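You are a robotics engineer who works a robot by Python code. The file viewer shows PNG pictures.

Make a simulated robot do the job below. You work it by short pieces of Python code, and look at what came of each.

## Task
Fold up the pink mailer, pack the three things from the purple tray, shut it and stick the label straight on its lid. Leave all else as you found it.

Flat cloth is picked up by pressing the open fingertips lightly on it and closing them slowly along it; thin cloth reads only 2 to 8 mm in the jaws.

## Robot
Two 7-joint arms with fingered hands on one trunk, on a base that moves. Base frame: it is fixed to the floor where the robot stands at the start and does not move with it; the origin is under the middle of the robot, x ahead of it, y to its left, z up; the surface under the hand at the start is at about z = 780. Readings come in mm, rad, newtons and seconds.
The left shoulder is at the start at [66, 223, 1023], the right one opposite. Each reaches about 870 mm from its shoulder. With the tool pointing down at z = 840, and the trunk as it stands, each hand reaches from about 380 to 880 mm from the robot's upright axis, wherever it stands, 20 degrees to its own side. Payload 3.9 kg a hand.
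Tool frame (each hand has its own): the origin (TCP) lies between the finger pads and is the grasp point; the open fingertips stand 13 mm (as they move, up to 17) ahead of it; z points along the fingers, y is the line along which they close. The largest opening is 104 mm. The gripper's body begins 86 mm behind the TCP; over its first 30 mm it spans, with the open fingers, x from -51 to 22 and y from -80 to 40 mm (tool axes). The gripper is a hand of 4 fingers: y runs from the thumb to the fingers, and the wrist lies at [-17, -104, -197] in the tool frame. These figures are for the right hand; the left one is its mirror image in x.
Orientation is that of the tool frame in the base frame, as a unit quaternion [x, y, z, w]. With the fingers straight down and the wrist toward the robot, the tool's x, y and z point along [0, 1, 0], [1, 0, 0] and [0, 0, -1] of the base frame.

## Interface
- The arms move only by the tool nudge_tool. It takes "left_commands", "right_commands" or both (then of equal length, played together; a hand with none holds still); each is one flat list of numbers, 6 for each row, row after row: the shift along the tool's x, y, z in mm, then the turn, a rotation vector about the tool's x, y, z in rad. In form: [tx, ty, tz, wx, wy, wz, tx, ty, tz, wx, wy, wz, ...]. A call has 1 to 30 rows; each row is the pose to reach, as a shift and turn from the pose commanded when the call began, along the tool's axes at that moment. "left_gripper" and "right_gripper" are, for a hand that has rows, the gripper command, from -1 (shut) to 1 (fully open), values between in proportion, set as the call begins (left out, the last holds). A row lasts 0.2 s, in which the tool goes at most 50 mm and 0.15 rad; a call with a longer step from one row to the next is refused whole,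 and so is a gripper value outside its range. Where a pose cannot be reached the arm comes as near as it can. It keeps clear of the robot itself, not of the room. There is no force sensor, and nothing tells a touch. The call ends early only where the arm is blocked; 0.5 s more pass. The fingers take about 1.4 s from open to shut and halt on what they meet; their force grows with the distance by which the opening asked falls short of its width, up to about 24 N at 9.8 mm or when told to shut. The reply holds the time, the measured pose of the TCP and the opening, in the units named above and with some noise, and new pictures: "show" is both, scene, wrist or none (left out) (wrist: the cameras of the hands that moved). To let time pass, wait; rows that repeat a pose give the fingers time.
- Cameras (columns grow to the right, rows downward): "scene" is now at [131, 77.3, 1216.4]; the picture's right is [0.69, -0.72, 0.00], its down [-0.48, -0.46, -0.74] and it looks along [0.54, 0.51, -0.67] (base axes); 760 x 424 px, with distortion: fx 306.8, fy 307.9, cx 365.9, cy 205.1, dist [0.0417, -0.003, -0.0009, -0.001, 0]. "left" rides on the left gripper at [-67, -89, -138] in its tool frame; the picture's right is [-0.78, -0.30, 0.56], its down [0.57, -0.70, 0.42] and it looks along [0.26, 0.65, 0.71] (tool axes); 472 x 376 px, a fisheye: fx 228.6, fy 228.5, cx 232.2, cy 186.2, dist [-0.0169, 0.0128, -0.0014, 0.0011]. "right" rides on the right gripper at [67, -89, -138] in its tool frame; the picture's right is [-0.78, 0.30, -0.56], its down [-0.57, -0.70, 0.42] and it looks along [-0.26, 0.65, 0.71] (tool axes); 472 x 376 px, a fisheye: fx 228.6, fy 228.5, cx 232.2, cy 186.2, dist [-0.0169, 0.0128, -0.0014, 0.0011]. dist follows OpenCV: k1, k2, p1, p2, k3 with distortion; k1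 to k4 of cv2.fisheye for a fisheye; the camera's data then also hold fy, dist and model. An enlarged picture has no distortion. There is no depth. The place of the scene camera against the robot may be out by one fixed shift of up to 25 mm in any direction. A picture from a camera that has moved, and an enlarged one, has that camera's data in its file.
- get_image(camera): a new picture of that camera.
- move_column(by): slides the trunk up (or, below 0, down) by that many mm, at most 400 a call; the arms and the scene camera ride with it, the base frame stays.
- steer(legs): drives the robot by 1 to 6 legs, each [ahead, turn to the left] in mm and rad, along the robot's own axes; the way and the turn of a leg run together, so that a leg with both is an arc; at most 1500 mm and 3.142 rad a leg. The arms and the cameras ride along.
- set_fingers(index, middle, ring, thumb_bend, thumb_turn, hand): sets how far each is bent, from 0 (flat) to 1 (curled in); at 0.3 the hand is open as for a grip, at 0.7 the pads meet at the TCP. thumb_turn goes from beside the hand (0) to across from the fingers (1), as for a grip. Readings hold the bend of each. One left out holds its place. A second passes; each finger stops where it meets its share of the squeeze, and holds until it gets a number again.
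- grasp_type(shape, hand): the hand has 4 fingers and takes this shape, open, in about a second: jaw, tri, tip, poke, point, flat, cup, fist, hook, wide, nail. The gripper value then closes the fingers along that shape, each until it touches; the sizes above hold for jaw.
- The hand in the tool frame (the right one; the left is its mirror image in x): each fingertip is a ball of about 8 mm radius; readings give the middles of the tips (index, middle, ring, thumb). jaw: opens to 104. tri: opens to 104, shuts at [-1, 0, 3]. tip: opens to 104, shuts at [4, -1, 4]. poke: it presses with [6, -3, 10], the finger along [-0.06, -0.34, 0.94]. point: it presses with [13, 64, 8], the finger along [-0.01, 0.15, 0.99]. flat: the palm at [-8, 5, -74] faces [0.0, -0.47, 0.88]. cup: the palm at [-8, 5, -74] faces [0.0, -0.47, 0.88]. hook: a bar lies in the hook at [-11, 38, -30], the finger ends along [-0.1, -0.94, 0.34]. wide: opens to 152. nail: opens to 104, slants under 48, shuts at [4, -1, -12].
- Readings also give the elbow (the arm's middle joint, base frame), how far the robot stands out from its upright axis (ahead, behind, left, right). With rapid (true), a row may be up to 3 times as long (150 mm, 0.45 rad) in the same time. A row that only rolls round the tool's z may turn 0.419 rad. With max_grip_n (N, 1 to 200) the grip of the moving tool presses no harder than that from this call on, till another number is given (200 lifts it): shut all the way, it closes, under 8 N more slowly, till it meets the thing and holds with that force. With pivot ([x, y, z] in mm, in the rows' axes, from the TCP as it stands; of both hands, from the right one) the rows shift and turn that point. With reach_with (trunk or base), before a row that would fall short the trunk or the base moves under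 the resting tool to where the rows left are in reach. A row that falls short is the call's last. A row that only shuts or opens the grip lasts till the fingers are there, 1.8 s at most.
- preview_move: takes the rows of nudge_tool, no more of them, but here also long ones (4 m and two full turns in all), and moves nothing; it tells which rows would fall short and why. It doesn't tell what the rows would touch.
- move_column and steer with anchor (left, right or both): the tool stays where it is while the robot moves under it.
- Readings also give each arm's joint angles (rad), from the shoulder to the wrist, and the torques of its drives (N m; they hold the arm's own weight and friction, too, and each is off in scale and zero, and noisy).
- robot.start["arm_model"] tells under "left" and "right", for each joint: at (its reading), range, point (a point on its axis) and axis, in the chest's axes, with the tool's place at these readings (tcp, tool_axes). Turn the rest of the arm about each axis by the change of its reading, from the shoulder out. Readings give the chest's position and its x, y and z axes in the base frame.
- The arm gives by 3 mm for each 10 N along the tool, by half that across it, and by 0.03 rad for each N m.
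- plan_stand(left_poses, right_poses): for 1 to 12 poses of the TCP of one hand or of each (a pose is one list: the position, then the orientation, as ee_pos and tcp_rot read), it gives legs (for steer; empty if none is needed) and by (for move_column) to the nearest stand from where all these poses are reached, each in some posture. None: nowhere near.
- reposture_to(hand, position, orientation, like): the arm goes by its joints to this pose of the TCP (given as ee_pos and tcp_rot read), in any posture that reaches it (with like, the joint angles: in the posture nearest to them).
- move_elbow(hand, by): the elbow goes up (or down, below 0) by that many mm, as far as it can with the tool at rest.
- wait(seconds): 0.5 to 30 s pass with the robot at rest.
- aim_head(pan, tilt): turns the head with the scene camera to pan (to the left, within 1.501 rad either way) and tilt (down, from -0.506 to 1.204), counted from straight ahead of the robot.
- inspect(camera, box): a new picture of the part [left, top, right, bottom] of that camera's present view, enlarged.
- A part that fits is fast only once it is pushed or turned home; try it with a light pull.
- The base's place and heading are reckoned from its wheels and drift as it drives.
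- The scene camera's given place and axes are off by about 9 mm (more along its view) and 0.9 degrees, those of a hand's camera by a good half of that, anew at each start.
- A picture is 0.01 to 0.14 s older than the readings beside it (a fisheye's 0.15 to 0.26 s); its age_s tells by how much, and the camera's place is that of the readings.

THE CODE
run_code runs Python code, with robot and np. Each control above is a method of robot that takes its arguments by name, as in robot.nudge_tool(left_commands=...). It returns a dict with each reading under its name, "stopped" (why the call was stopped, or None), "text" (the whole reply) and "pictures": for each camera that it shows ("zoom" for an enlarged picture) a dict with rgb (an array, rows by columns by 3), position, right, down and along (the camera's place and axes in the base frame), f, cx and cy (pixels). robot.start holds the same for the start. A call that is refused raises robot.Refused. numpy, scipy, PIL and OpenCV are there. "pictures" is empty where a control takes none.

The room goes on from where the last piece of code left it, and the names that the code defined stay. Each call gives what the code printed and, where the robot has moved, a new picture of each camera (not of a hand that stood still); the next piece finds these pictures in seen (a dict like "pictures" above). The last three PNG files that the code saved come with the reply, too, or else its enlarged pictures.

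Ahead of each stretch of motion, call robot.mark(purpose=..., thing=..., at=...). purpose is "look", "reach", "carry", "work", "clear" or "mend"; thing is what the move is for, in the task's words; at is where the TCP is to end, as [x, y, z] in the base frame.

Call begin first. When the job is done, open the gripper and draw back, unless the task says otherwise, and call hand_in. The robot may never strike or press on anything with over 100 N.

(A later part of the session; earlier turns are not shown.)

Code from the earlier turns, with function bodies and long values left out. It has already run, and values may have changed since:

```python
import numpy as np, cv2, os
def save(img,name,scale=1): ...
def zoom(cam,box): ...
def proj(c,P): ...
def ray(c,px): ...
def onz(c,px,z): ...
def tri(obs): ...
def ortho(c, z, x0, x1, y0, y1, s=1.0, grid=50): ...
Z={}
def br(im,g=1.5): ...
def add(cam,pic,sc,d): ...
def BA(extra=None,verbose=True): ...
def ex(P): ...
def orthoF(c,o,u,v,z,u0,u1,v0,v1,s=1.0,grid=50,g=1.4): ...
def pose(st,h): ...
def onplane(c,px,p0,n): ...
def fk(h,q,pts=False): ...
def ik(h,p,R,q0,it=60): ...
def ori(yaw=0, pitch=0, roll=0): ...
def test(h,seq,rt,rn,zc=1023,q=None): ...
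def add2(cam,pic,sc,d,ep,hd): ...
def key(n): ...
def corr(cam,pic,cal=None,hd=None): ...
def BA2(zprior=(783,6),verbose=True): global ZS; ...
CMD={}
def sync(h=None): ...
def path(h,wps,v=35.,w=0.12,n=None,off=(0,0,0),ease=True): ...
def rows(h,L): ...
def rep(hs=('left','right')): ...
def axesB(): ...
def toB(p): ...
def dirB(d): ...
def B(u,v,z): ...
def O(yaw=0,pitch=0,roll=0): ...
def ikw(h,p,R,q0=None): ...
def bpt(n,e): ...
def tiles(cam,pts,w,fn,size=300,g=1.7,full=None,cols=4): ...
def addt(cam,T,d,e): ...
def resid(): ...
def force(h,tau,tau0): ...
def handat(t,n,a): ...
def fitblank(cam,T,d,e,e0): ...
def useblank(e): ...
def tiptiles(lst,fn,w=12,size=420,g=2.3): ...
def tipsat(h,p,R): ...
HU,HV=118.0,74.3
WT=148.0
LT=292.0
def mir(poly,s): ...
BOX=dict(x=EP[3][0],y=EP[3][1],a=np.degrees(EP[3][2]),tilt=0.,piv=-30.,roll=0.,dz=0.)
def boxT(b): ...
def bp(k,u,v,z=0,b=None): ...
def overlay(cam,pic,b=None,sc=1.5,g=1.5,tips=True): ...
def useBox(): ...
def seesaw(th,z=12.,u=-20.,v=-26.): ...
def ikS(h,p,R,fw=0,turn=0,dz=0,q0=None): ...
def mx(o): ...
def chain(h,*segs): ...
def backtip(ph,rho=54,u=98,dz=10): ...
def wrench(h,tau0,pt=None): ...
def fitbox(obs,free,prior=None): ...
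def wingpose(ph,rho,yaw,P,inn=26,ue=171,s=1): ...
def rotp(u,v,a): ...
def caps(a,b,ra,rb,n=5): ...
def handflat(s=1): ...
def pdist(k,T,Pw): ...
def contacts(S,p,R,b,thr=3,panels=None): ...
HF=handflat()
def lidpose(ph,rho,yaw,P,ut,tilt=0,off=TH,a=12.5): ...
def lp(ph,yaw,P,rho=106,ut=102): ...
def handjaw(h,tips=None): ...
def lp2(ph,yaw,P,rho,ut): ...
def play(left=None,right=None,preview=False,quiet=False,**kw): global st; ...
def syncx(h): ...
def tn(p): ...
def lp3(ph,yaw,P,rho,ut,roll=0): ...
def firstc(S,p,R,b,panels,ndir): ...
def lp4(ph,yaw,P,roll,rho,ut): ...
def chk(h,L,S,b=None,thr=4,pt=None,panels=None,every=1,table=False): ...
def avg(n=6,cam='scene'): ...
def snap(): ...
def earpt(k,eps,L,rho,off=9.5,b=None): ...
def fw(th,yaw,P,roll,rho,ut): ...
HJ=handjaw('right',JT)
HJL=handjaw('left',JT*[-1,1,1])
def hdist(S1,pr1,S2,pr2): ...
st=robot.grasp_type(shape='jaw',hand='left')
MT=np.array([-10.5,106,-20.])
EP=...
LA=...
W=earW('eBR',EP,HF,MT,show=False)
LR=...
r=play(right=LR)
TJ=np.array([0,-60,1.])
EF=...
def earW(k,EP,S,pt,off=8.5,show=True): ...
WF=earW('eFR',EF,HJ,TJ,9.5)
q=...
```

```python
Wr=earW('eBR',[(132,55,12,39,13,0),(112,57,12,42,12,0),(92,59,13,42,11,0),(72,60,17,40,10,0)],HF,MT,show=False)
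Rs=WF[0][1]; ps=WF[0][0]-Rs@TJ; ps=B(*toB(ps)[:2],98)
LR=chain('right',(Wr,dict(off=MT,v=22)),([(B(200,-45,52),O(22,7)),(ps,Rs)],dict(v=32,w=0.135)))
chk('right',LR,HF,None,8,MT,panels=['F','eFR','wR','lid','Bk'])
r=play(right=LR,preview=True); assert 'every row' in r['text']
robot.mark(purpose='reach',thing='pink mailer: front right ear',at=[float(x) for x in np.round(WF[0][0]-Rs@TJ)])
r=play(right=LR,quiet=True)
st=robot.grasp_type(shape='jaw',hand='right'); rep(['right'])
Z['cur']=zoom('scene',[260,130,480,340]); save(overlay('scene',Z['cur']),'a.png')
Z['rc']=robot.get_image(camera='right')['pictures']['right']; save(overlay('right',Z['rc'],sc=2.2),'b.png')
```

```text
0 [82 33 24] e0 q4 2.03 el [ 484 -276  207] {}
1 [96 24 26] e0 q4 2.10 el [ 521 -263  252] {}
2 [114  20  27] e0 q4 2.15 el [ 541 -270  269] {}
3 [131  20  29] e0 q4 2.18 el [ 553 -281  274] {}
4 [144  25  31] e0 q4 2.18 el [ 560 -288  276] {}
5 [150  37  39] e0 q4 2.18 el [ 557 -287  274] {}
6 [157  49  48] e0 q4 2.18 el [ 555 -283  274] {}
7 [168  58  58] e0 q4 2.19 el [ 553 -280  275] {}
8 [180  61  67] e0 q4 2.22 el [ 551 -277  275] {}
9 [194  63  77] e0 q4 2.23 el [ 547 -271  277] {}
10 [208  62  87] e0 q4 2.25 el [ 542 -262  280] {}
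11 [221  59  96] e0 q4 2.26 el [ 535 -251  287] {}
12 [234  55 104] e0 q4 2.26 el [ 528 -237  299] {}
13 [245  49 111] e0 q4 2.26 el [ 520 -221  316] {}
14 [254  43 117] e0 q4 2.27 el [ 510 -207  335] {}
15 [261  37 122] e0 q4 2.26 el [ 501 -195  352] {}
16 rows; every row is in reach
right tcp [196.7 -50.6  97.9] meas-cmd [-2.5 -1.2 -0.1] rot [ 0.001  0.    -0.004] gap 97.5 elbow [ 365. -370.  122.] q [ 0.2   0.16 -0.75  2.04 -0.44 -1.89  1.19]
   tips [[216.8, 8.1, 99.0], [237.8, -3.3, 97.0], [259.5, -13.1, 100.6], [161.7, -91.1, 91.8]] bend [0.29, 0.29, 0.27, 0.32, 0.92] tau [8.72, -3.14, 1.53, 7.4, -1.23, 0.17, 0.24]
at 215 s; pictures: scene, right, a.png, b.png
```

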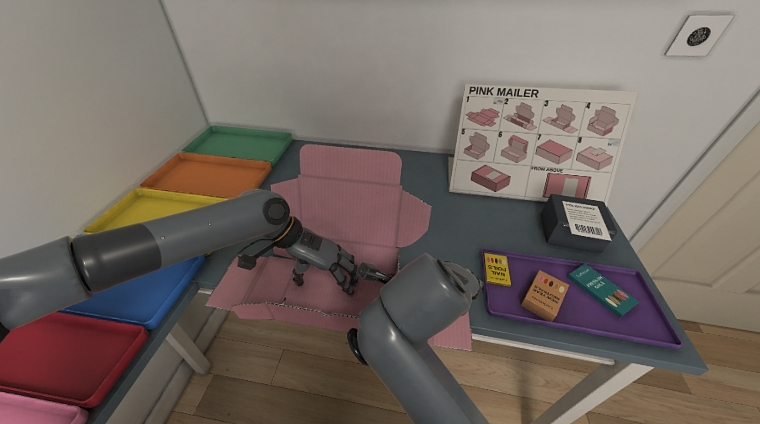

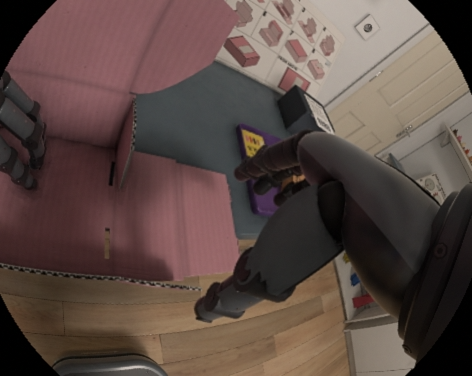

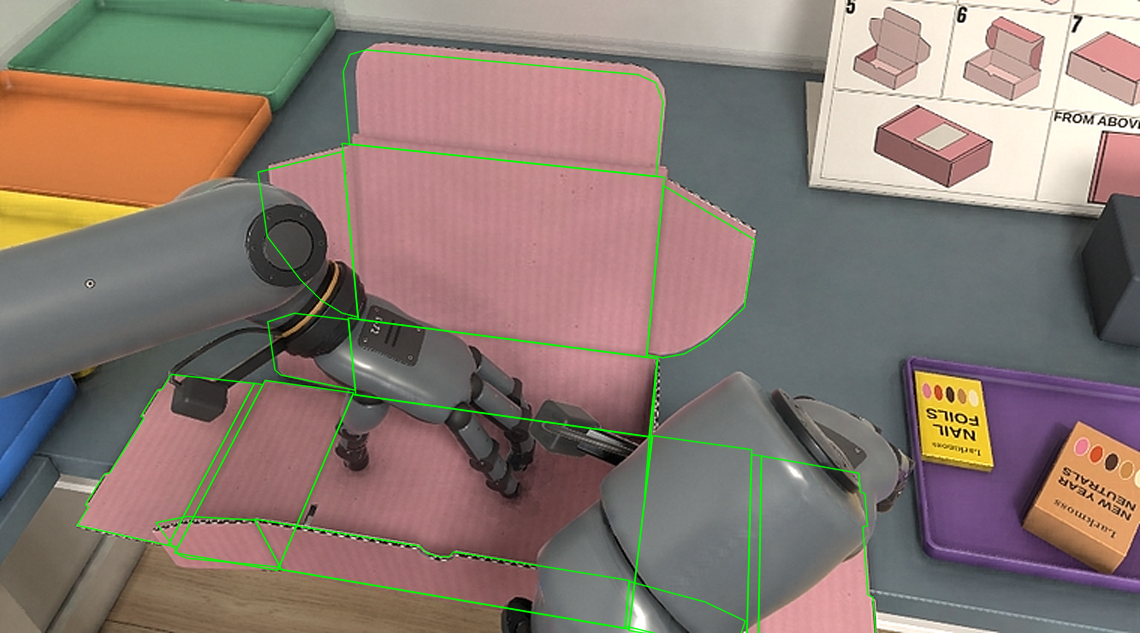

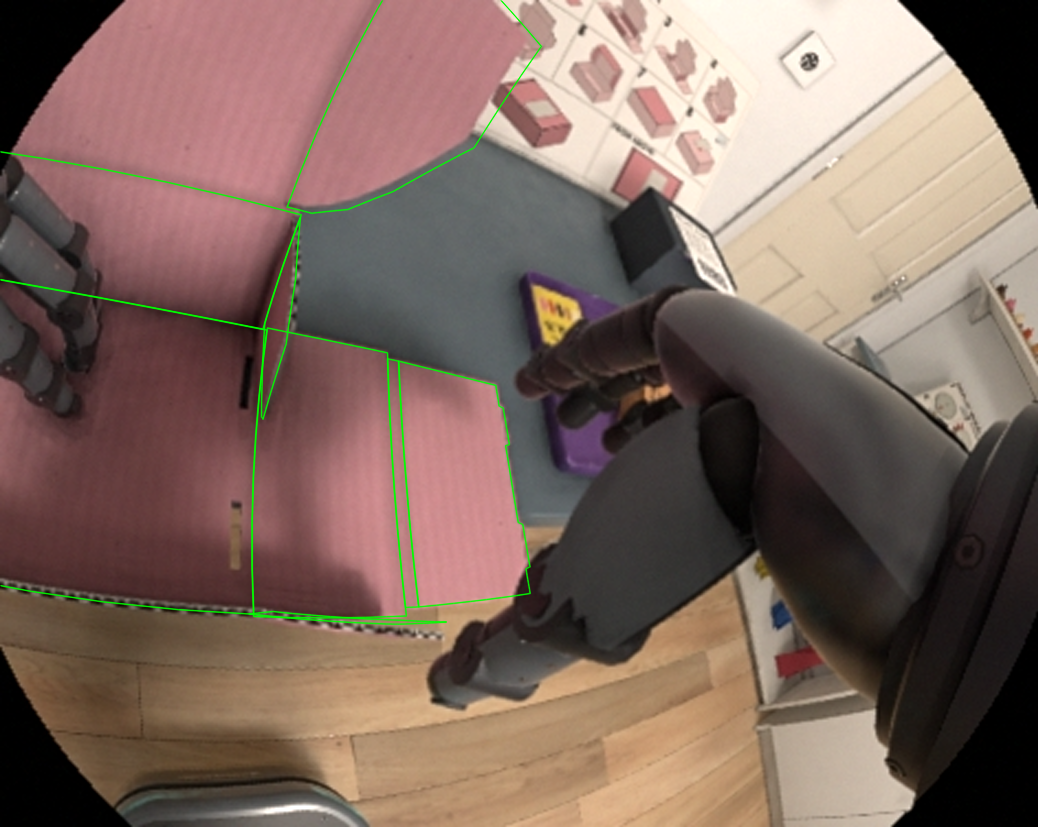

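```python
BOX.update(Bk=74.5,eBR=89.,eFR=-9.,eFL=-9.)
def jawtips(op,h='right'):
    f=op/104.; y=8.3+f*51.5; dz=4*np.sin(np.pi*f)
    T=np.array([[7+5*f,y,4-f+dz],[-11,y,4+dz],[-30-5*f,y,dz],[0,-y-0.5,3-2*f+dz]])
    return T*[1 if h=='right' else -1,1,1]
def gv(op): return float(op/52.-1)
def findang(k,S,p,R,lo,hi,b=None,thr=0,names=None):
    """smallest angle of panel k (from lo up) at which it is clear of the hand"""
    b=dict(b or BOX); last=None
    for a in np.arange(hi,lo,-1.):
        b[k]=a; c=contacts([s for s in S if names is None or s[0] in names],p,R,b,thr,[k]); c={x:v for x,v in c.items() if x[1]!='table'}
        if c: return a,c
    return None
T47=jawtips(47); S47=handjaw('right',T47); print(T47)
q=None
for u,v,yaw in [(166,-112,-28),(168,-80,-18),(165,-50,-8),(152,-28,-2),(128,-23,0),(100,-23,0),(80,-23,0)]:
    R=O(yaw); p=B(u,v,42)-R@T47[0]; q,e,er,el=ikw('right',p,R,q)
    b=dict(BOX); b.update(F=88.)
    print((u,v),np.round(toB(p+R@T47[3])),round(e),np.round(q,2),findang('eFR',S47,p,R,-30,170,b,names=['index','middle','ring']),{k_[0]+'-'+k_[1]:float(v_[0]) for k_,v_ in contacts(S47,p,R,b,5,['F','eBR','wR']).items()},hdist(S47,(p,R),handjaw('left'),pose(st,'left')))
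T29=jawtips(29); S29=handjaw('right',T29); R=O(0); p=B(78,-41.5,42)-R@T29[0]
print(np.round(toB(p+R@T29[3])),findang('eFR',S29,p,R,-30,170,b,names=['index','middle','ring']),hdist(S29,(p,R),handjaw('left'),pose(st,'left')))
```

```text
[[  9.26   31.574   7.503]
 [-11.     31.574   7.954]
 [-32.26   31.574   3.954]
 [  0.    -32.074   6.051]]
(166, -112) [ 144. -173.   43.] 0 [-0.27 -0.08 -0.89  2.05 -0.86 -1.66  1.07] (np.float64(-22.0), {('index', 'eFR'): (-0.5, [175, -136, -12])}) {} (171, 'index', 'index')
(168, -80) [ 157. -143.   43.] 0 [-0.16  0.   -0.82  2.08 -0.67 -1.61  0.94] (np.float64(12.0), {('index', 'eFR'): (-0.5, [166, -135, -12])}) {} (154, 'index', 'index')
(165, -50) [ 165. -114.   43.] 0 [-0.05  0.1  -0.76  2.08 -0.46 -1.56  0.84] (np.float64(43.0), {('index', 'eFR'): (-0.3, [171, -134, -12])}) {} (138, 'index', 'index')
(152, -28) [159. -92.  43.] 0 [ 0.06  0.18 -0.76  2.05 -0.31 -1.54  0.83] (np.float64(66.0), {('index', 'eFR'): (-0.6, [176, -133, -12])}) {} (117, 'index', 'middle')
(128, -23) [137. -87.  43.] 0 [ 0.14  0.19 -0.81  2.01 -0.27 -1.55  0.87] (np.float64(91.0), {('index', 'eFR'): (-0.0, [171, -133, -12])}) {} (93, 'index', 'middle')
(100, -23) [109. -87.  43.] 0 [ 0.2   0.17 -0.87  1.95 -0.27 -1.57  0.94] (np.float64(118.0), {('index', 'eFR'): (-0.8, [173, -133, -11])}) {'thumb-F': -1.6} (68, 'index', 'index')
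(80, -23) [ 89. -87.  43.] 0 [ 0.26  0.16 -0.91  1.91 -0.25 -1.59  1.  ] (np.float64(134.0), {('index', 'eFR'): (-0.5, [178, -112, -11])}) {'thumb-F': -1.6} (50, 'index', 'index')
[ 86. -87.  43.] (np.float64(150.0), {('index', 'eFR'): (-0.7, [165, -112, -11])}) (56, 'index', 'index')
at 215 s; pictures: none, as the robot has not moved
```

```python
for h in ['left','right']:
    d=syncx(h)
    if h=='right': CMD[h]=(CMD[h][0]+d*[1,1,0],CMD[h][1])
def ip(u,v,z,yaw,P=0): return (B(u,v,z),O(yaw,P))
LR=chain('right',([ip(190,-75,93,-30),ip(168,-116,78,-28),ip(166,-114,46,-27)],dict(off=T47[0],v=34)),
 ([ip(168,-80,43,-18),ip(165,-50,42,-8),ip(152,-28,42,-2),ip(128,-23,42,0),ip(100,-22.5,42,0),ip(81,-22.5,41,0)],dict(off=T47[0],v=20)))
r=play(right=LR,preview=True); assert 'every row' in r['text']
robot.mark(purpose='work',thing='pink mailer: front right ear',at=[float(x) for x in np.round(LR[-1][0])])
r=play(right=LR,right_gripper=gv(47))
BOX.update(eFR=133.,F=88.)
Z['rc']=robot.get_image(camera='right')['pictures']['right']; save(overlay('right',Z['rc'],sc=2.2),'b.png')
Z['lz']=zoom('left',[120,0,360,200]); save(br(Z['lz']['rgb']),'a.png',2)
```

```text
left cmd offset [-0.5 -0.9 -0.1]
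right cmd offset [-1.4 -5.4 -0.6]
15 rows; every row is in reach
rows 15 took 9.5
right tcp [ 87.9 -49.5  49.2] meas-cmd [-2.3  4.6  0.7] rot [ 0.007 -0.002  0.   ] gap 49.2 elbow [ 375. -340.  133.] q [ 0.31  0.22 -0.93  1.92 -0.2  -1.59  1.05]
   tips [[78.0, -14.1, 45.1], [98.7, -16.9, 44.9], [120.2, -17.4, 49.0], [87.6, -82.1, 45.7]] bend [0.49, 0.51, 0.51, 0.51, 1.0] tau [7.64, -2.6, 2.86, 6.04, -0.67, 0.35, 0.12]
at 223 s; pictures: scene, right, left, b.png, a.png
```

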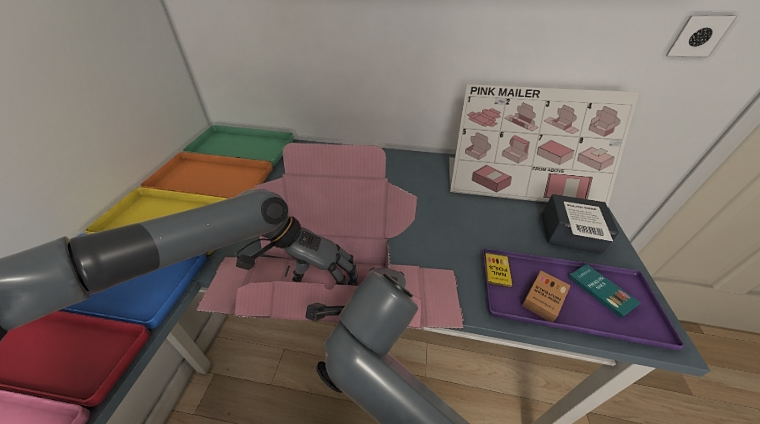

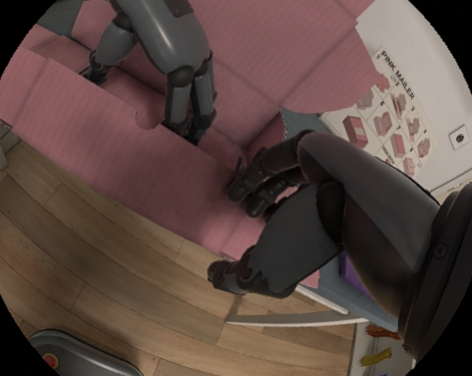

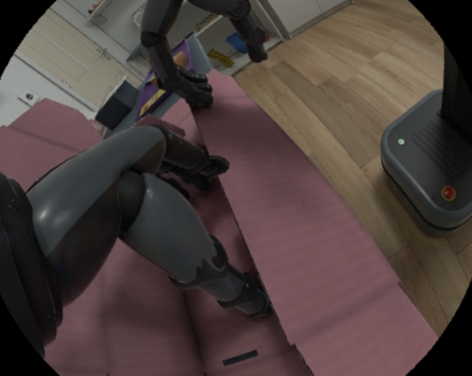

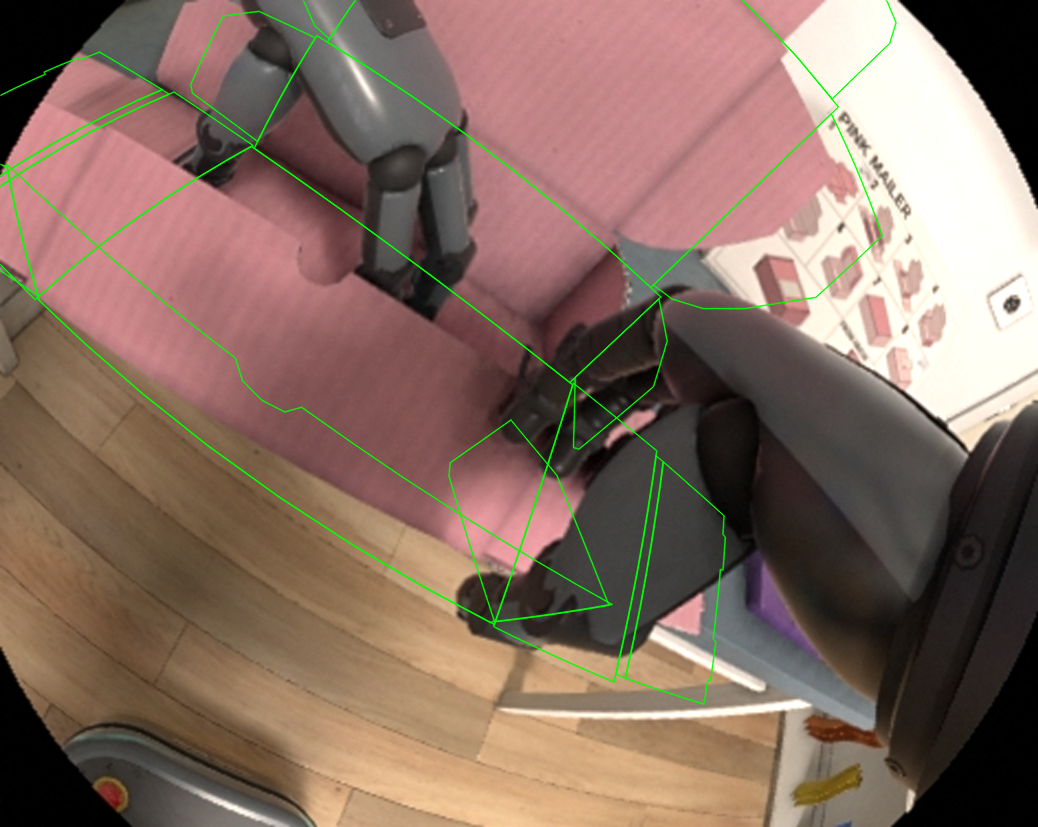

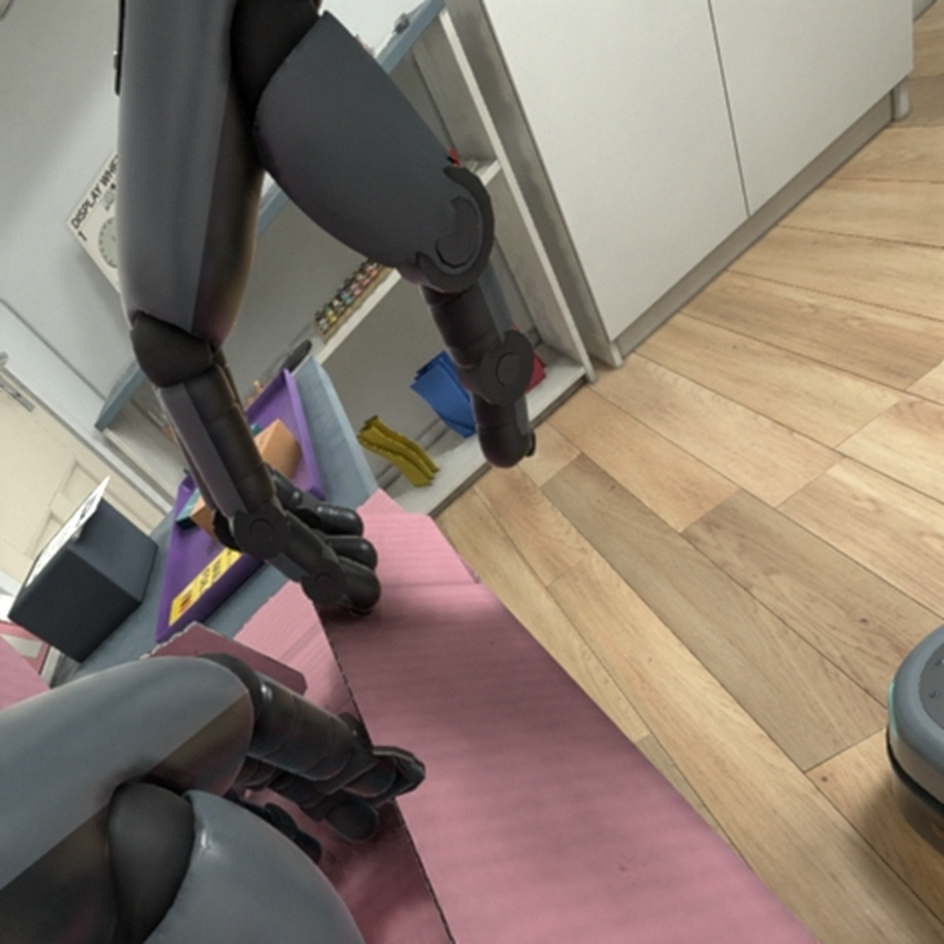

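```python
st=robot.wait(seconds=0.5); rep()
print(syncx('right'),syncx('left'))
Z['cur']=zoom('scene',[190,130,480,360]); 
Z['lc']=robot.get_image(camera='left')['pictures']['left']
Z['lz']=zoom('left',[120,110,330,376])
save(br(Z['cur']['rgb']),'a.png',1.5); save(br(Z['lz']['rgb'],1.8),'b.png',2)
Z['rz']=zoom('right',[0,0,300,280]); save(br(Z['rz']['rgb'],1.8),'c.png',2)
```

```text
left tcp [-36.   17.1  12.6] meas-cmd [-0.2  0.7  9.6] rot [ 0.018 -0.026  0.001] gap 96.2 elbow [-304. -271.  310.] q [ 0.81  0.98 -1.02  1.63  1.78 -0.96 -1.01]
   tips [[22.5, 8.8, 10.8], [24.3, 31.7, 11.3], [21.5, 55.2, 13.4], [-96.8, 13.2, 9.7]] bend [0.31, 0.29, 0.3, 0.35, 0.97] tau [9.73, 1.7, 2.7, 3.37, -0.24, -0.09, -0.08]
right tcp [ 89.8 -48.3  51.3] meas-cmd [-0.5  5.8  2.8] rot [ 0.006 -0.001  0.002] gap 47.3 elbow [ 376. -338.  132.] q [ 0.31  0.22 -0.93  1.92 -0.2  -1.59  1.05]
   tips [[80.0, -16.7, 46.8], [100.5, -15.7, 47.0], [122.0, -16.1, 51.0], [89.5, -81.0, 47.8]] bend [0.51, 0.52, 0.51, 0.51, 1.0] tau [8.43, -3.15, 2.5, 5.69, -0.99, 0.09, 0.15]
right cmd offset [-0.3  4.2 -0.5]
left cmd offset [-0.7 -0.9 -0.2]
[ 3.972  1.395 -0.453] [-1.024  0.478 -0.2  ]
at 224 s; pictures: scene, left, a.png, b.png, c.png
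```

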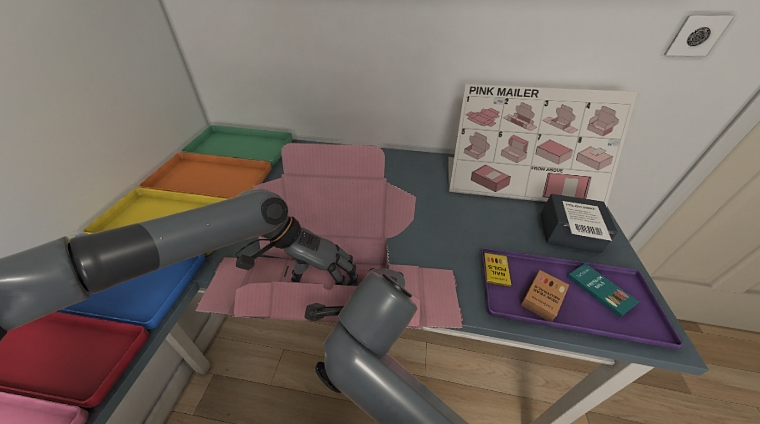

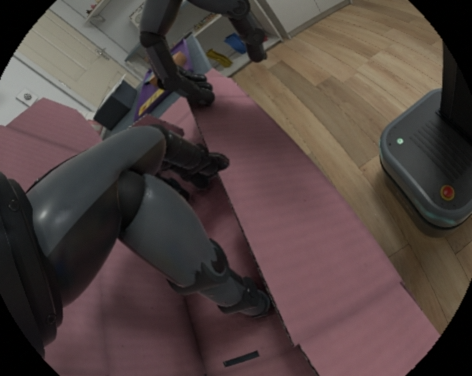

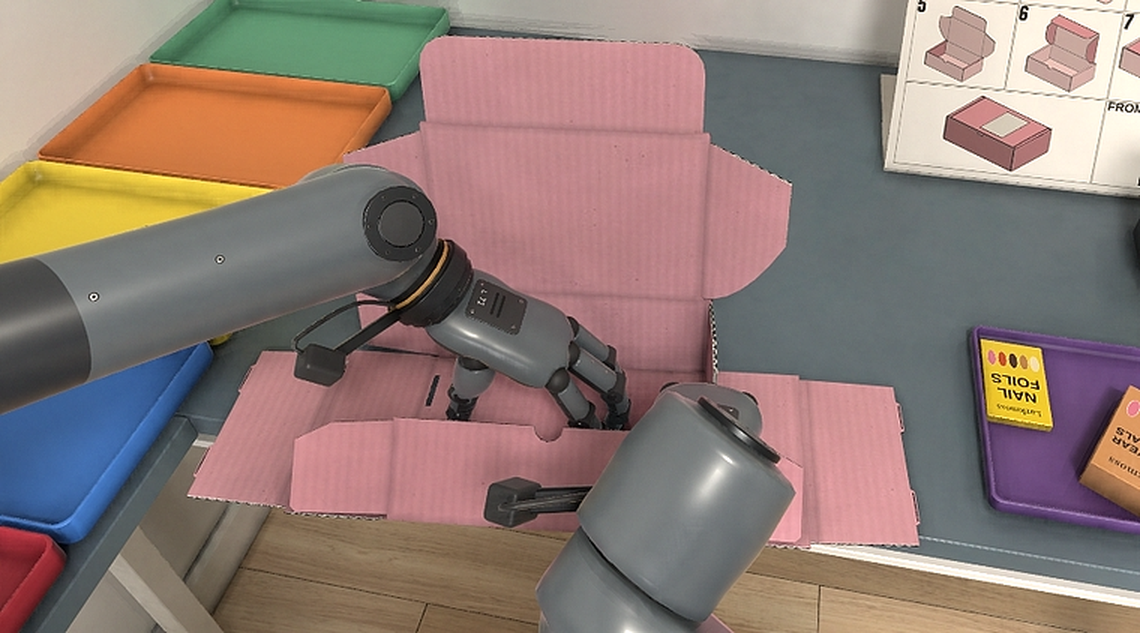

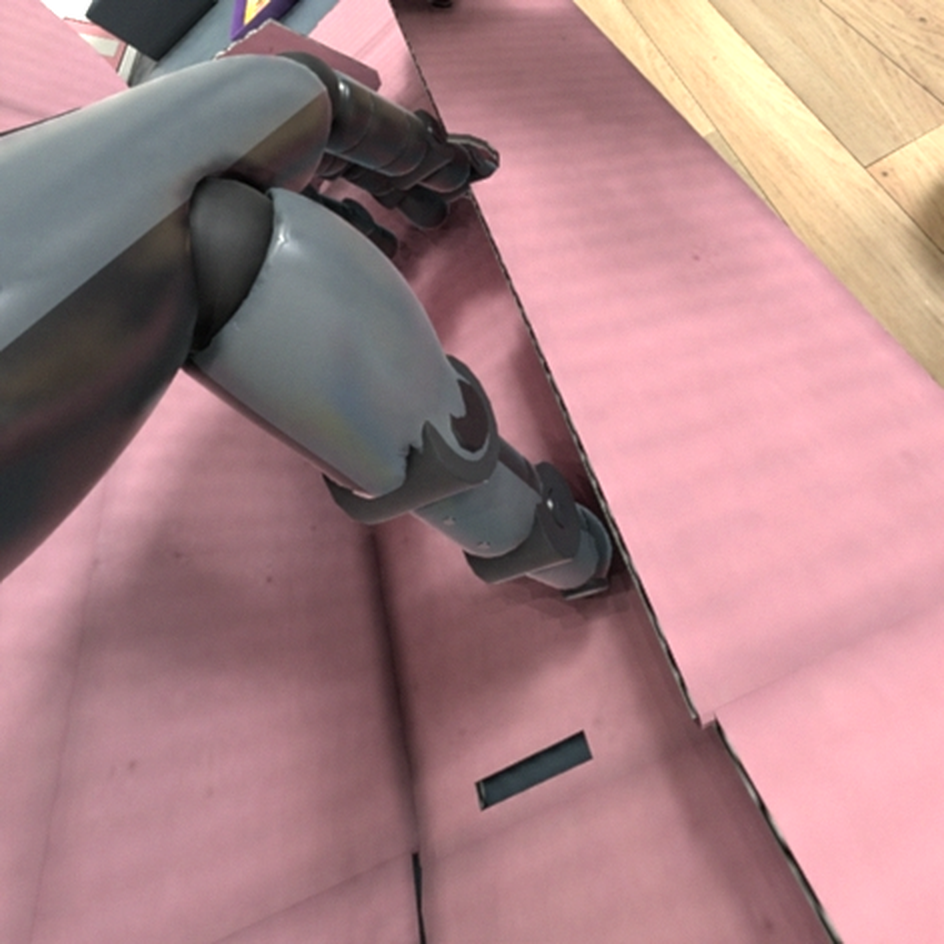

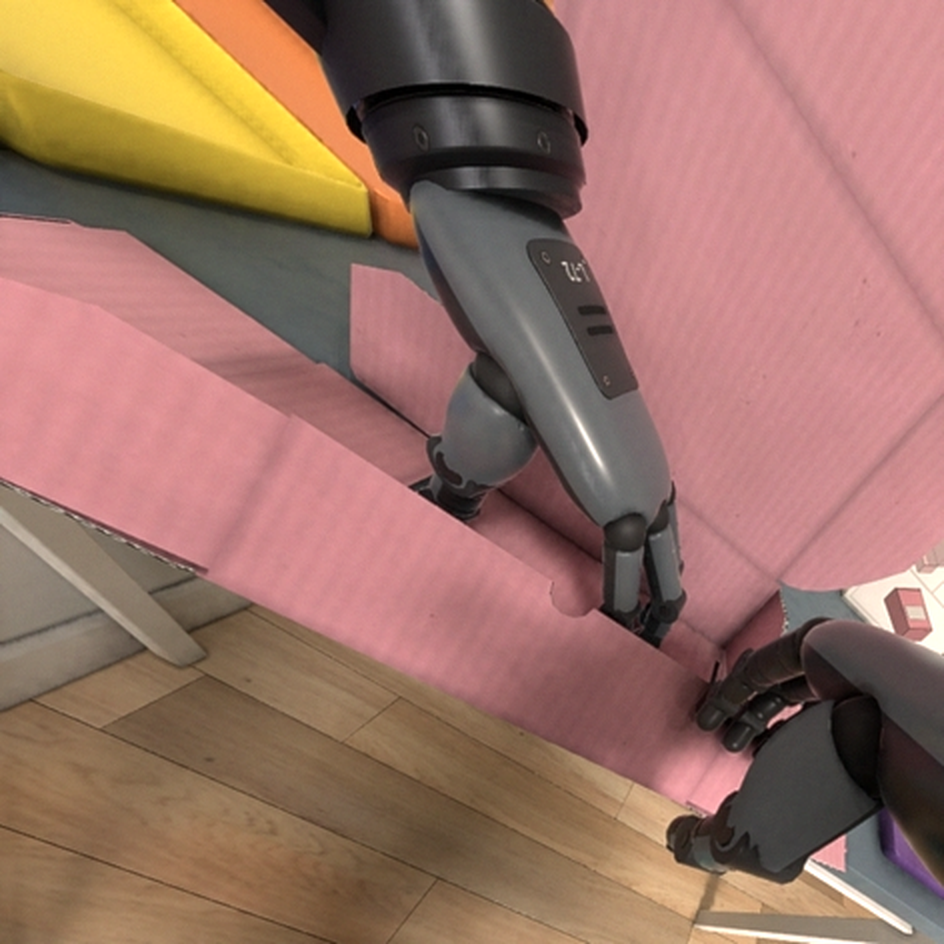

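```python
CMD['right']=(CMD['right'][0]+B(-0.3,4.2,0)-B(0,0,0),CMD['right'][1])
BOX.update(F=143.,eFR=-12.,eFL=-12.,a=20.)
fitbox([('scene',Z['cur'],1.5,{('F',-115.6,-146.4,-3):(393,418),('F',-10.5,-146.4,-3):(534,426),('eFL',-184.6,-128.4,-3):(295,439),('iL',-268.9,-67.8):(189,495),('iL',-268.9,68.6):(262,351),('floor',-111.6,39.2):(433,390),('iR',268.9,-67.8):(918,544),('iR',268.9,68.6):(893,388),('oR',191.8,75.8):(799,376),('lid',107.8,LT):(709,134),('lid',-107.8,LT):(421,122),('wR',171,263.5):(792,184),('Bk',115.6,WT):(712,298)})],['x','y','a','F','eFL','Bk'])
save(overlay('scene',Z['cur']),'a.png'); useBox(); print(tn([BOX['x'],BOX['y']])); rep()
def edgev(u):
    # v of the table's front edge at this u
    a=np.array(tn(B(u,0,0))); d=np.array(tn(B(u,1,0)))-a; return (314.5-a[1])/d[1]
print([round(edgev(u)) for u in [-269,-190,0,190,269]])
```

```text
{'x': 238.9, 'y': 450.2, 'a': 20.5, 'F': 137.0, 'eFL': -7.8, 'Bk': 76.2} origin in frame [-19.2  11.9] rms 0.62
[-374.871  345.286]
left tcp [-16.2   6.9  12.6] meas-cmd [-0.1  0.7  9.6] rot [ 0.015 -0.028  0.001] gap 96.2 elbow [-312. -253.  310.] q [ 0.81  0.98 -1.02  1.63  1.78 -0.96 -1.01]
   tips [[41.2, -7.4, 10.8], [45.3, 15.3, 11.3], [44.9, 39.0, 13.4], [-77.0, 9.2, 9.7]] bend [0.31, 0.29, 0.3, 0.35, 0.97] tau [9.73, 1.7, 2.7, 3.37, -0.24, -0.09, -0.08]
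right tcp [102.4 -70.9  51.3] meas-cmd [-0.   1.6  2.8] rot [ 0.006 -0.001  0.002] gap 47.3 elbow [ 358. -388.  132.] q [ 0.31  0.22 -0.93  1.92 -0.2  -1.59  1.05]
   tips [[95.9, -38.5, 46.8], [116.4, -39.6, 47.0], [137.7, -42.2, 51.0], [98.8, -103.4, 47.8]] bend [0.51, 0.52, 0.51, 0.51, 1.0] tau [8.43, -3.15, 2.5, 5.69, -0.99, 0.09, 0.15]
[-4, -12, -31, -50, -58]
at 224 s; pictures: a.png
```

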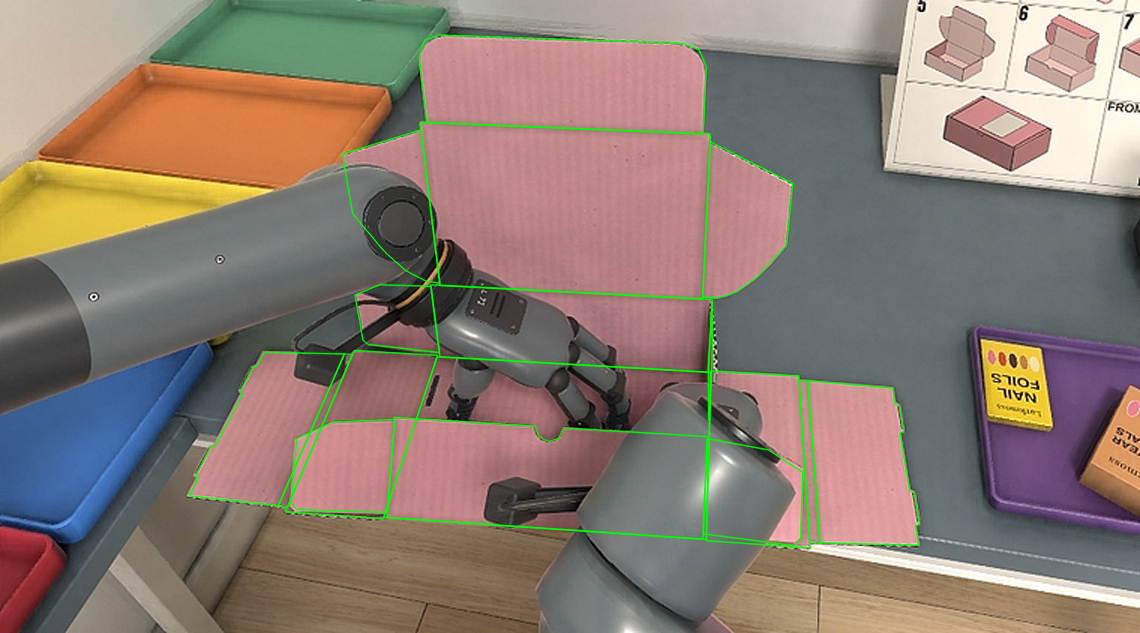

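```python
BOX.update(eFR=-8.)
def fj(th,rho,u,yaw,P=0):
    b=dict(BOX); b.update(F=th,eFR=-8.,eFL=-8.); R=O(yaw,P)
    p=bp('F',u,-HV-rho,-11.5,b)-R@T47[0]; n=-boxT(b)['F'][0][:,2]
    p,d=firstc(S47,p,R,b,['F','eFR'],n); return p+R@T47[0],R,d
W=[]
for a in [(125,55,96,-6,-3),(105,57,96,-6,-6),(88,60,96,-4,-9),(72,62,98,0,-10)]:
    p,R,d=fj(*a); print(a,np.round(toB(p)),d[1:]); W.append((p,R))
T60=jawtips(60); S60=handjaw('right',T60)
RHR=O(84,0); PH=(58,8)
LR=chain('right',(W,dict(off=T47[0],v=17)),([(B(112,-125,112),O(22,-6)),(B(100,-60,125),O(55,-2)),(B(PH[0]+4,PH[1]-4,100),O(80,0)),(B(*PH,60),RHR),(B(*PH,26),RHR)],dict(v=34,w=0.135)))
n1=len(path('right',W,off=T47[0],v=17)); print(n1,len(LR))
b=dict(BOX); b.update(F=85.)
chk('right',LR[n1-1:],S60,b,8)
LL=[CMD['left']]*(n1-1)+chain('left',([(B(-17,7,40),O(-92)),(B(-40,5,100),O(-88)),(B(-150,-5,112),O(-80,-6)),(B(-300,20,95),O(-76,-12))],dict(v=34)))
print(len(LL)); chk('left',LL[n1-1:],HJL,b,8)
LL+= [LL[-1]]*(len(LR)-len(LL))
print([hdist(S60,a,HJL,c)[0] for a,c in zip(LR,LL)])
r=play(left=LL,right=LR,preview=True)
```

```text
(125, 55, 96, -6, -3) [ 96. -52.  55.] ('index', 'F', array([  96., -129.,  -11.]))
(105, 57, 96, -6, -6) [ 96. -71.  61.] ('index', 'F', array([  96., -131.,  -11.]))
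(88, 60, 96, -4, -9) [ 96. -90.  62.] ('middle', 'eFR', array([ 118., -145.,  -12.]))
(72, 62, 98, 0, -10) [  98. -111.   56.] ('middle', 'eFR', array([ 120., -146.,  -12.]))
6 21
0 [ 107 -143   58] e0 q4 2.12 el [ 347 -512  113] {}
1 [ 108 -140   74] e0 q4 2.18 el [ 344 -510  112] {'ring-eFR': 5.5}
2 [ 109 -136   90] e0 q4 2.23 el [ 347 -497  112] {}
3 [ 111 -131  104] e0 q4 2.27 el [ 358 -477  114] {}
4 [ 112 -124  112] e0 q4 2.30 el [ 382 -449  122] {}
5 [ 112 -114  117] e0 q4 2.31 el [ 423 -411  144] {}
6 [ 111 -100  121] e0 q4 2.29 el [ 467 -367  186] {}
7 [107 -84 124] e0 q4 2.24 el [ 491 -331  231] {}
8 [102 -67 125] e0 q4 2.17 el [ 497 -305  266] {}
9 [ 95 -48 124] e0 q4 2.06 el [ 491 -283  289] {}
10 [ 82 -25 119] e0 q4 1.92 el [ 472 -261  302] {}
11 [ 69  -5 110] e0 q4 1.76 el [ 447 -244  304] {}
12 [62  4 99] e0 q4 1.63 el [ 427 -236  300] {}
13 [58  8 73] e0 q4 1.55 el [ 414 -237  286] {}
14 [58  8 47] e0 q4 1.49 el [ 405 -241  272] {}
15 [58  8 26] e0 q4 1.45 el [ 399 -246  262] {'index-floor': 7.3, 'middle-floor': 6.7, 'thumb-floor': 7.9}
18
0 [-16   7  25] e0 q4 1.64 el [-306 -266  281] {}
1 [-18   7  49] e0 q4 1.69 el [-311 -269  283] {}
2 [-26   6  80] e0 q4 1.75 el [-322 -273  296] {}
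3 [-41   5 100] e0 q4 1.80 el [-334 -280  306] {}
4 [-64   2 106] e0 q4 1.82 el [-347 -299  304] {}
5 [-99  -3 110] e0 q4 1.83 el [-360 -322  300] {}
6 [-136   -5  112] e0 q4 1.81 el [-369 -344  294] {}
7 [-169   -3  112] e0 q4 1.75 el [-371 -355  289] {}
8 [-199    0  110] e0 q4 1.68 el [-372 -360  286] {}
9 [-228    4  108] e0 q4 1.59 el [-372 -361  285] {}
10 [-255    8  104] e0 q4 1.49 el [-371 -358  285] {}
11 [-279   14  100] e0 q4 1.38 el [-368 -351  285] {}
12 [-300   20   95] e0 q4 1.27 el [-364 -341  287] {}
[53, 60, 69, 80, 90, 97, 95, 96, 99, 110, 129, 153, 174, 194, 212, 220, 227, 236, 230, 231, 233]
21 rows; every row is in reach
at 224 s; pictures: scene
```

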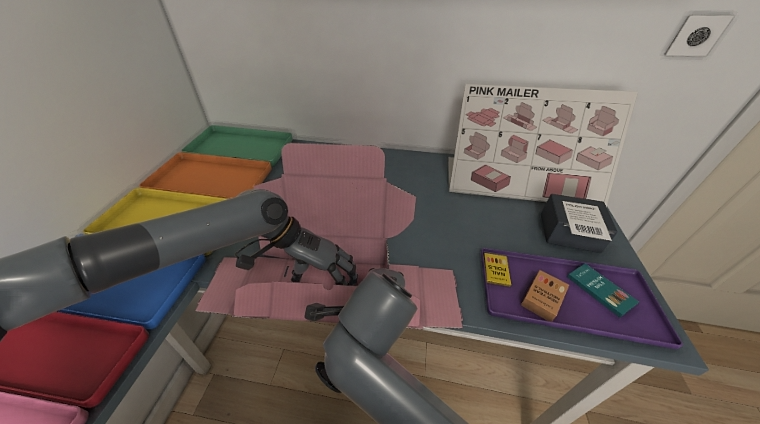

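```python
T80=jawtips(80); S80=handjaw('right',T80); PH=(46,8)
L1=path('right',W,off=T47[0],v=17)
robot.mark(purpose='mend',thing='pink mailer: front wall',at=[float(x) for x in np.round(L1[-1][0])])
r=play(right=L1,quiet=True)
Z['cur']=zoom('scene',[190,130,480,360]); BOX.update(F=85.); save(overlay('scene',Z['cur']),'a.png')
LR=chain('right',([(B(112,-125,114),O(22,-6)),(B(95,-60,127),O(55,-2)),(B(PH[0]+6,PH[1]-4,104),O(80,0)),(B(*PH,60),RHR),(B(*PH,24),RHR)],dict(v=34,w=0.135)),([(B(*PH,3),RHR)],dict(n=3)))
LL=chain('left',([(B(-17,7,40),O(-92)),(B(-40,5,100),O(-88)),(B(-150,5,112),O(-80,-3)),(B(-285,55,82),O(-74,-4))],dict(v=34)))
chk('right',LR,S80,None,8,every=2); chk('left',LL,HJL,None,8,every=3)
r=play(left=LL,right=LR,preview=True)
```

```text
0 [ 108 -140   75] e0 q4 2.18 el [ 354 -501  113] {'index-F': 1.2, 'middle-F': -0.9, 'middle-eFR': -0.4, 'ring-eFR': 0.8}
2 [ 111 -131  106] e0 q4 2.27 el [ 358 -475  115] {}
4 [ 112 -114  119] e0 q4 2.31 el [ 427 -407  147] {}
6 [104 -82 126] e0 q4 2.23 el [ 491 -326  237] {}
8 [ 88 -46 126] e0 q4 2.04 el [ 485 -277  293] {}
10 [ 59  -3 112] e0 q4 1.72 el [ 437 -239  306] {}
12 [46  8 71] e0 q4 1.52 el [ 404 -234  285] {}
14 [46  8 24] e0 q4 1.42 el [ 390 -243  262] {'index-floor': 6.7, 'middle-floor': 5.9, 'thumb-floor': 7.5}
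16 [46  8 10] e0 q4 1.39 el [ 385 -246  254] {'index-floor': -7.3, 'middle-floor': -8.1, 'ring-floor': -4.1, 'thumb-floor': -6.5}
17 [46  8  3] e0 q4 1.37 el [ 382 -248  251] {'index-floor': -5.7, 'middle-floor': -4.9, 'ring-floor': -8.5, 'thumb-floor': -8.5}
0 [-16   7  24] e0 q4 1.64 el [-306 -266  281] {}
3 [-40   5 100] e0 q4 1.79 el [-333 -280  306] {}
6 [-134    1  112] e0 q4 1.79 el [-367 -332  305] {}
9 [-218   30  104] e0 q4 1.54 el [-365 -331  300] {}
12 [-285   55   82] e0 q4 1.22 el [-351 -309  299] {}
18 rows; every row is in reach
at 229 s; pictures: scene, right, left, a.png
```

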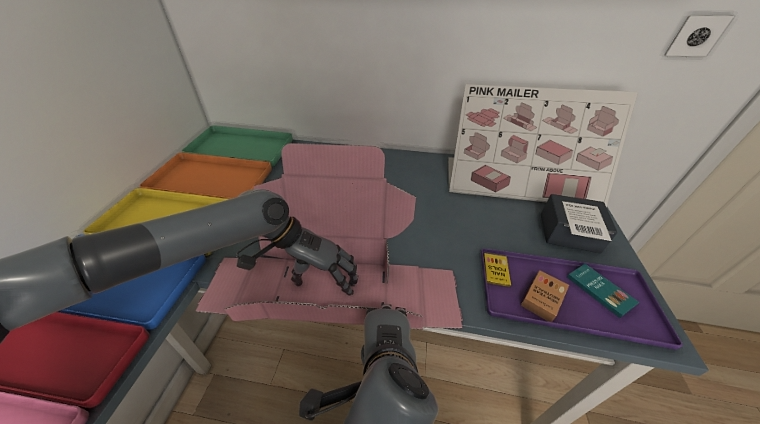

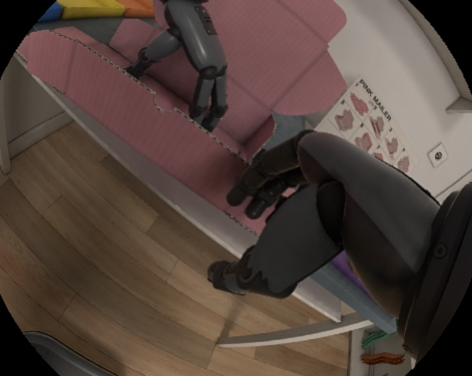

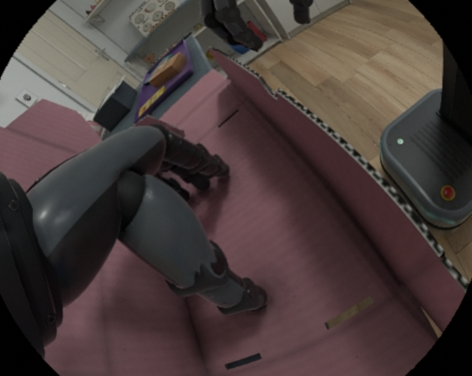

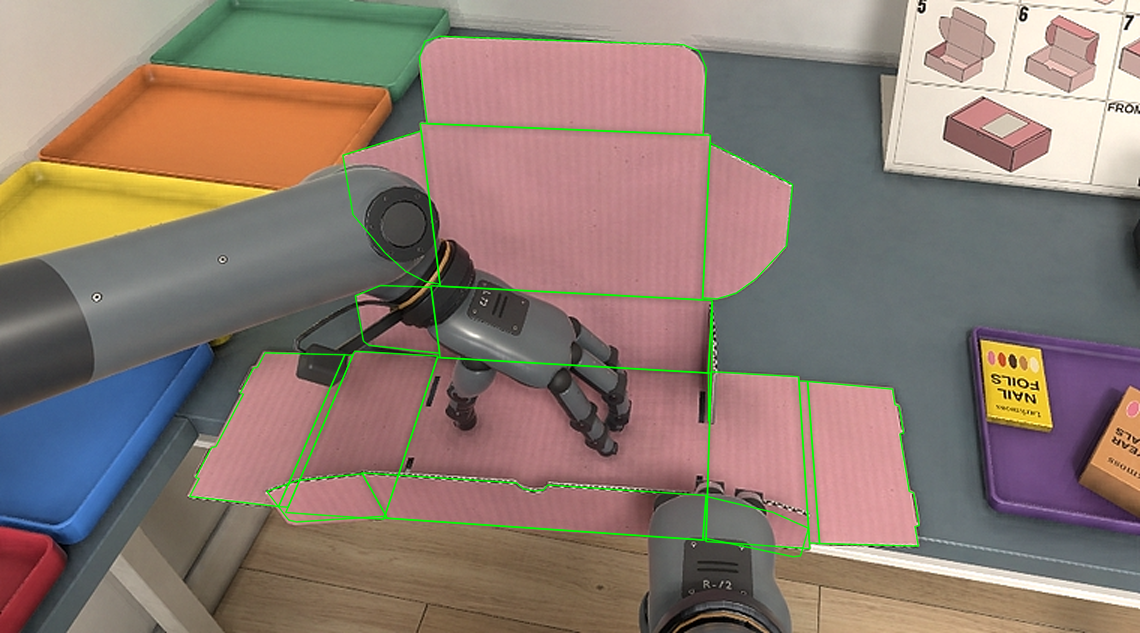

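```python
BOX.update(F=86.,eFR=8.,eFL=-10.)
p0=toB(CMD['right'][0])
LR=chain('right',([(B(p0[0]+2,p0[1]-11,p0[2]+22),O(6,-9)),(B(112,-128,114),O(24,-6)),(B(95,-60,127),O(55,-2)),(B(PH[0]+6,PH[1]-4,104),O(80,0)),(B(*PH,60),RHR),(B(*PH,24),RHR)],dict(v=34,w=0.135)),([(B(*PH,2),RHR)],dict(n=3)))
r=play(left=LL,right=LR,preview=True); assert 'every row' in r['text']
robot.mark(purpose='reach',thing='pink mailer: floor, to hold it, and back left ear',at=[float(x) for x in np.round(LR[-1][0])])
r=play(left=LL,right=LR,right_gripper=gv(80))
st=robot.grasp_type(shape='flat',hand='left')
Z['cur']=zoom('scene',[190,130,480,360]); save(overlay('scene',Z['cur']),'a.png')
Z['lc']=robot.get_image(camera='left')['pictures']['left']; save(overlay('left',Z['lc'],sc=2.2),'b.png')
```

```text
18 rows; every row is in reach
rows 18 took 9.9
left tcp [-284.9   52.4   84.6] meas-cmd [ 0.1 -2.6  2.6] rot [ 0.004 -0.002 -0.006] gap 102.9 elbow [-365. -303.  357.] q [ 0.73  1.26 -0.77  1.21  2.14 -1.22 -1.36]
   tips [[-225.9, 56.6, 85.6], [-229.4, 79.4, 85.3], [-236.8, 101.8, 87.7], [-342.1, 36.1, 79.1]] bend [0.31, 0.3, 0.3, 0.34, 0.98] tau [15.6, 9.46, 6.05, 1.02, 0.04, -0.01, -0.05]
right tcp [45.8 11.7 14.8] meas-cmd [-0.2  3.7 12.8] rot [ 0.013  0.011 -0.002] gap 78.6 elbow [ 366. -261.  225.] q [ 0.81  0.31 -0.87  1.37  1.19 -1.1  -0.67]
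   tips [[-2.5, 5.2, 11.1], [2.2, 27.8, 11.7], [3.2, 50.0, 14.4], [94.3, 5.6, 11.2]] bend [0.39, 0.41, 0.4, 0.39, 0.99] tau [4.93, 1.03, -1.51, -1.17, -0.65, -0.6, -0.12]
at 237 s; pictures: scene, right, left, a.png, b.png
```

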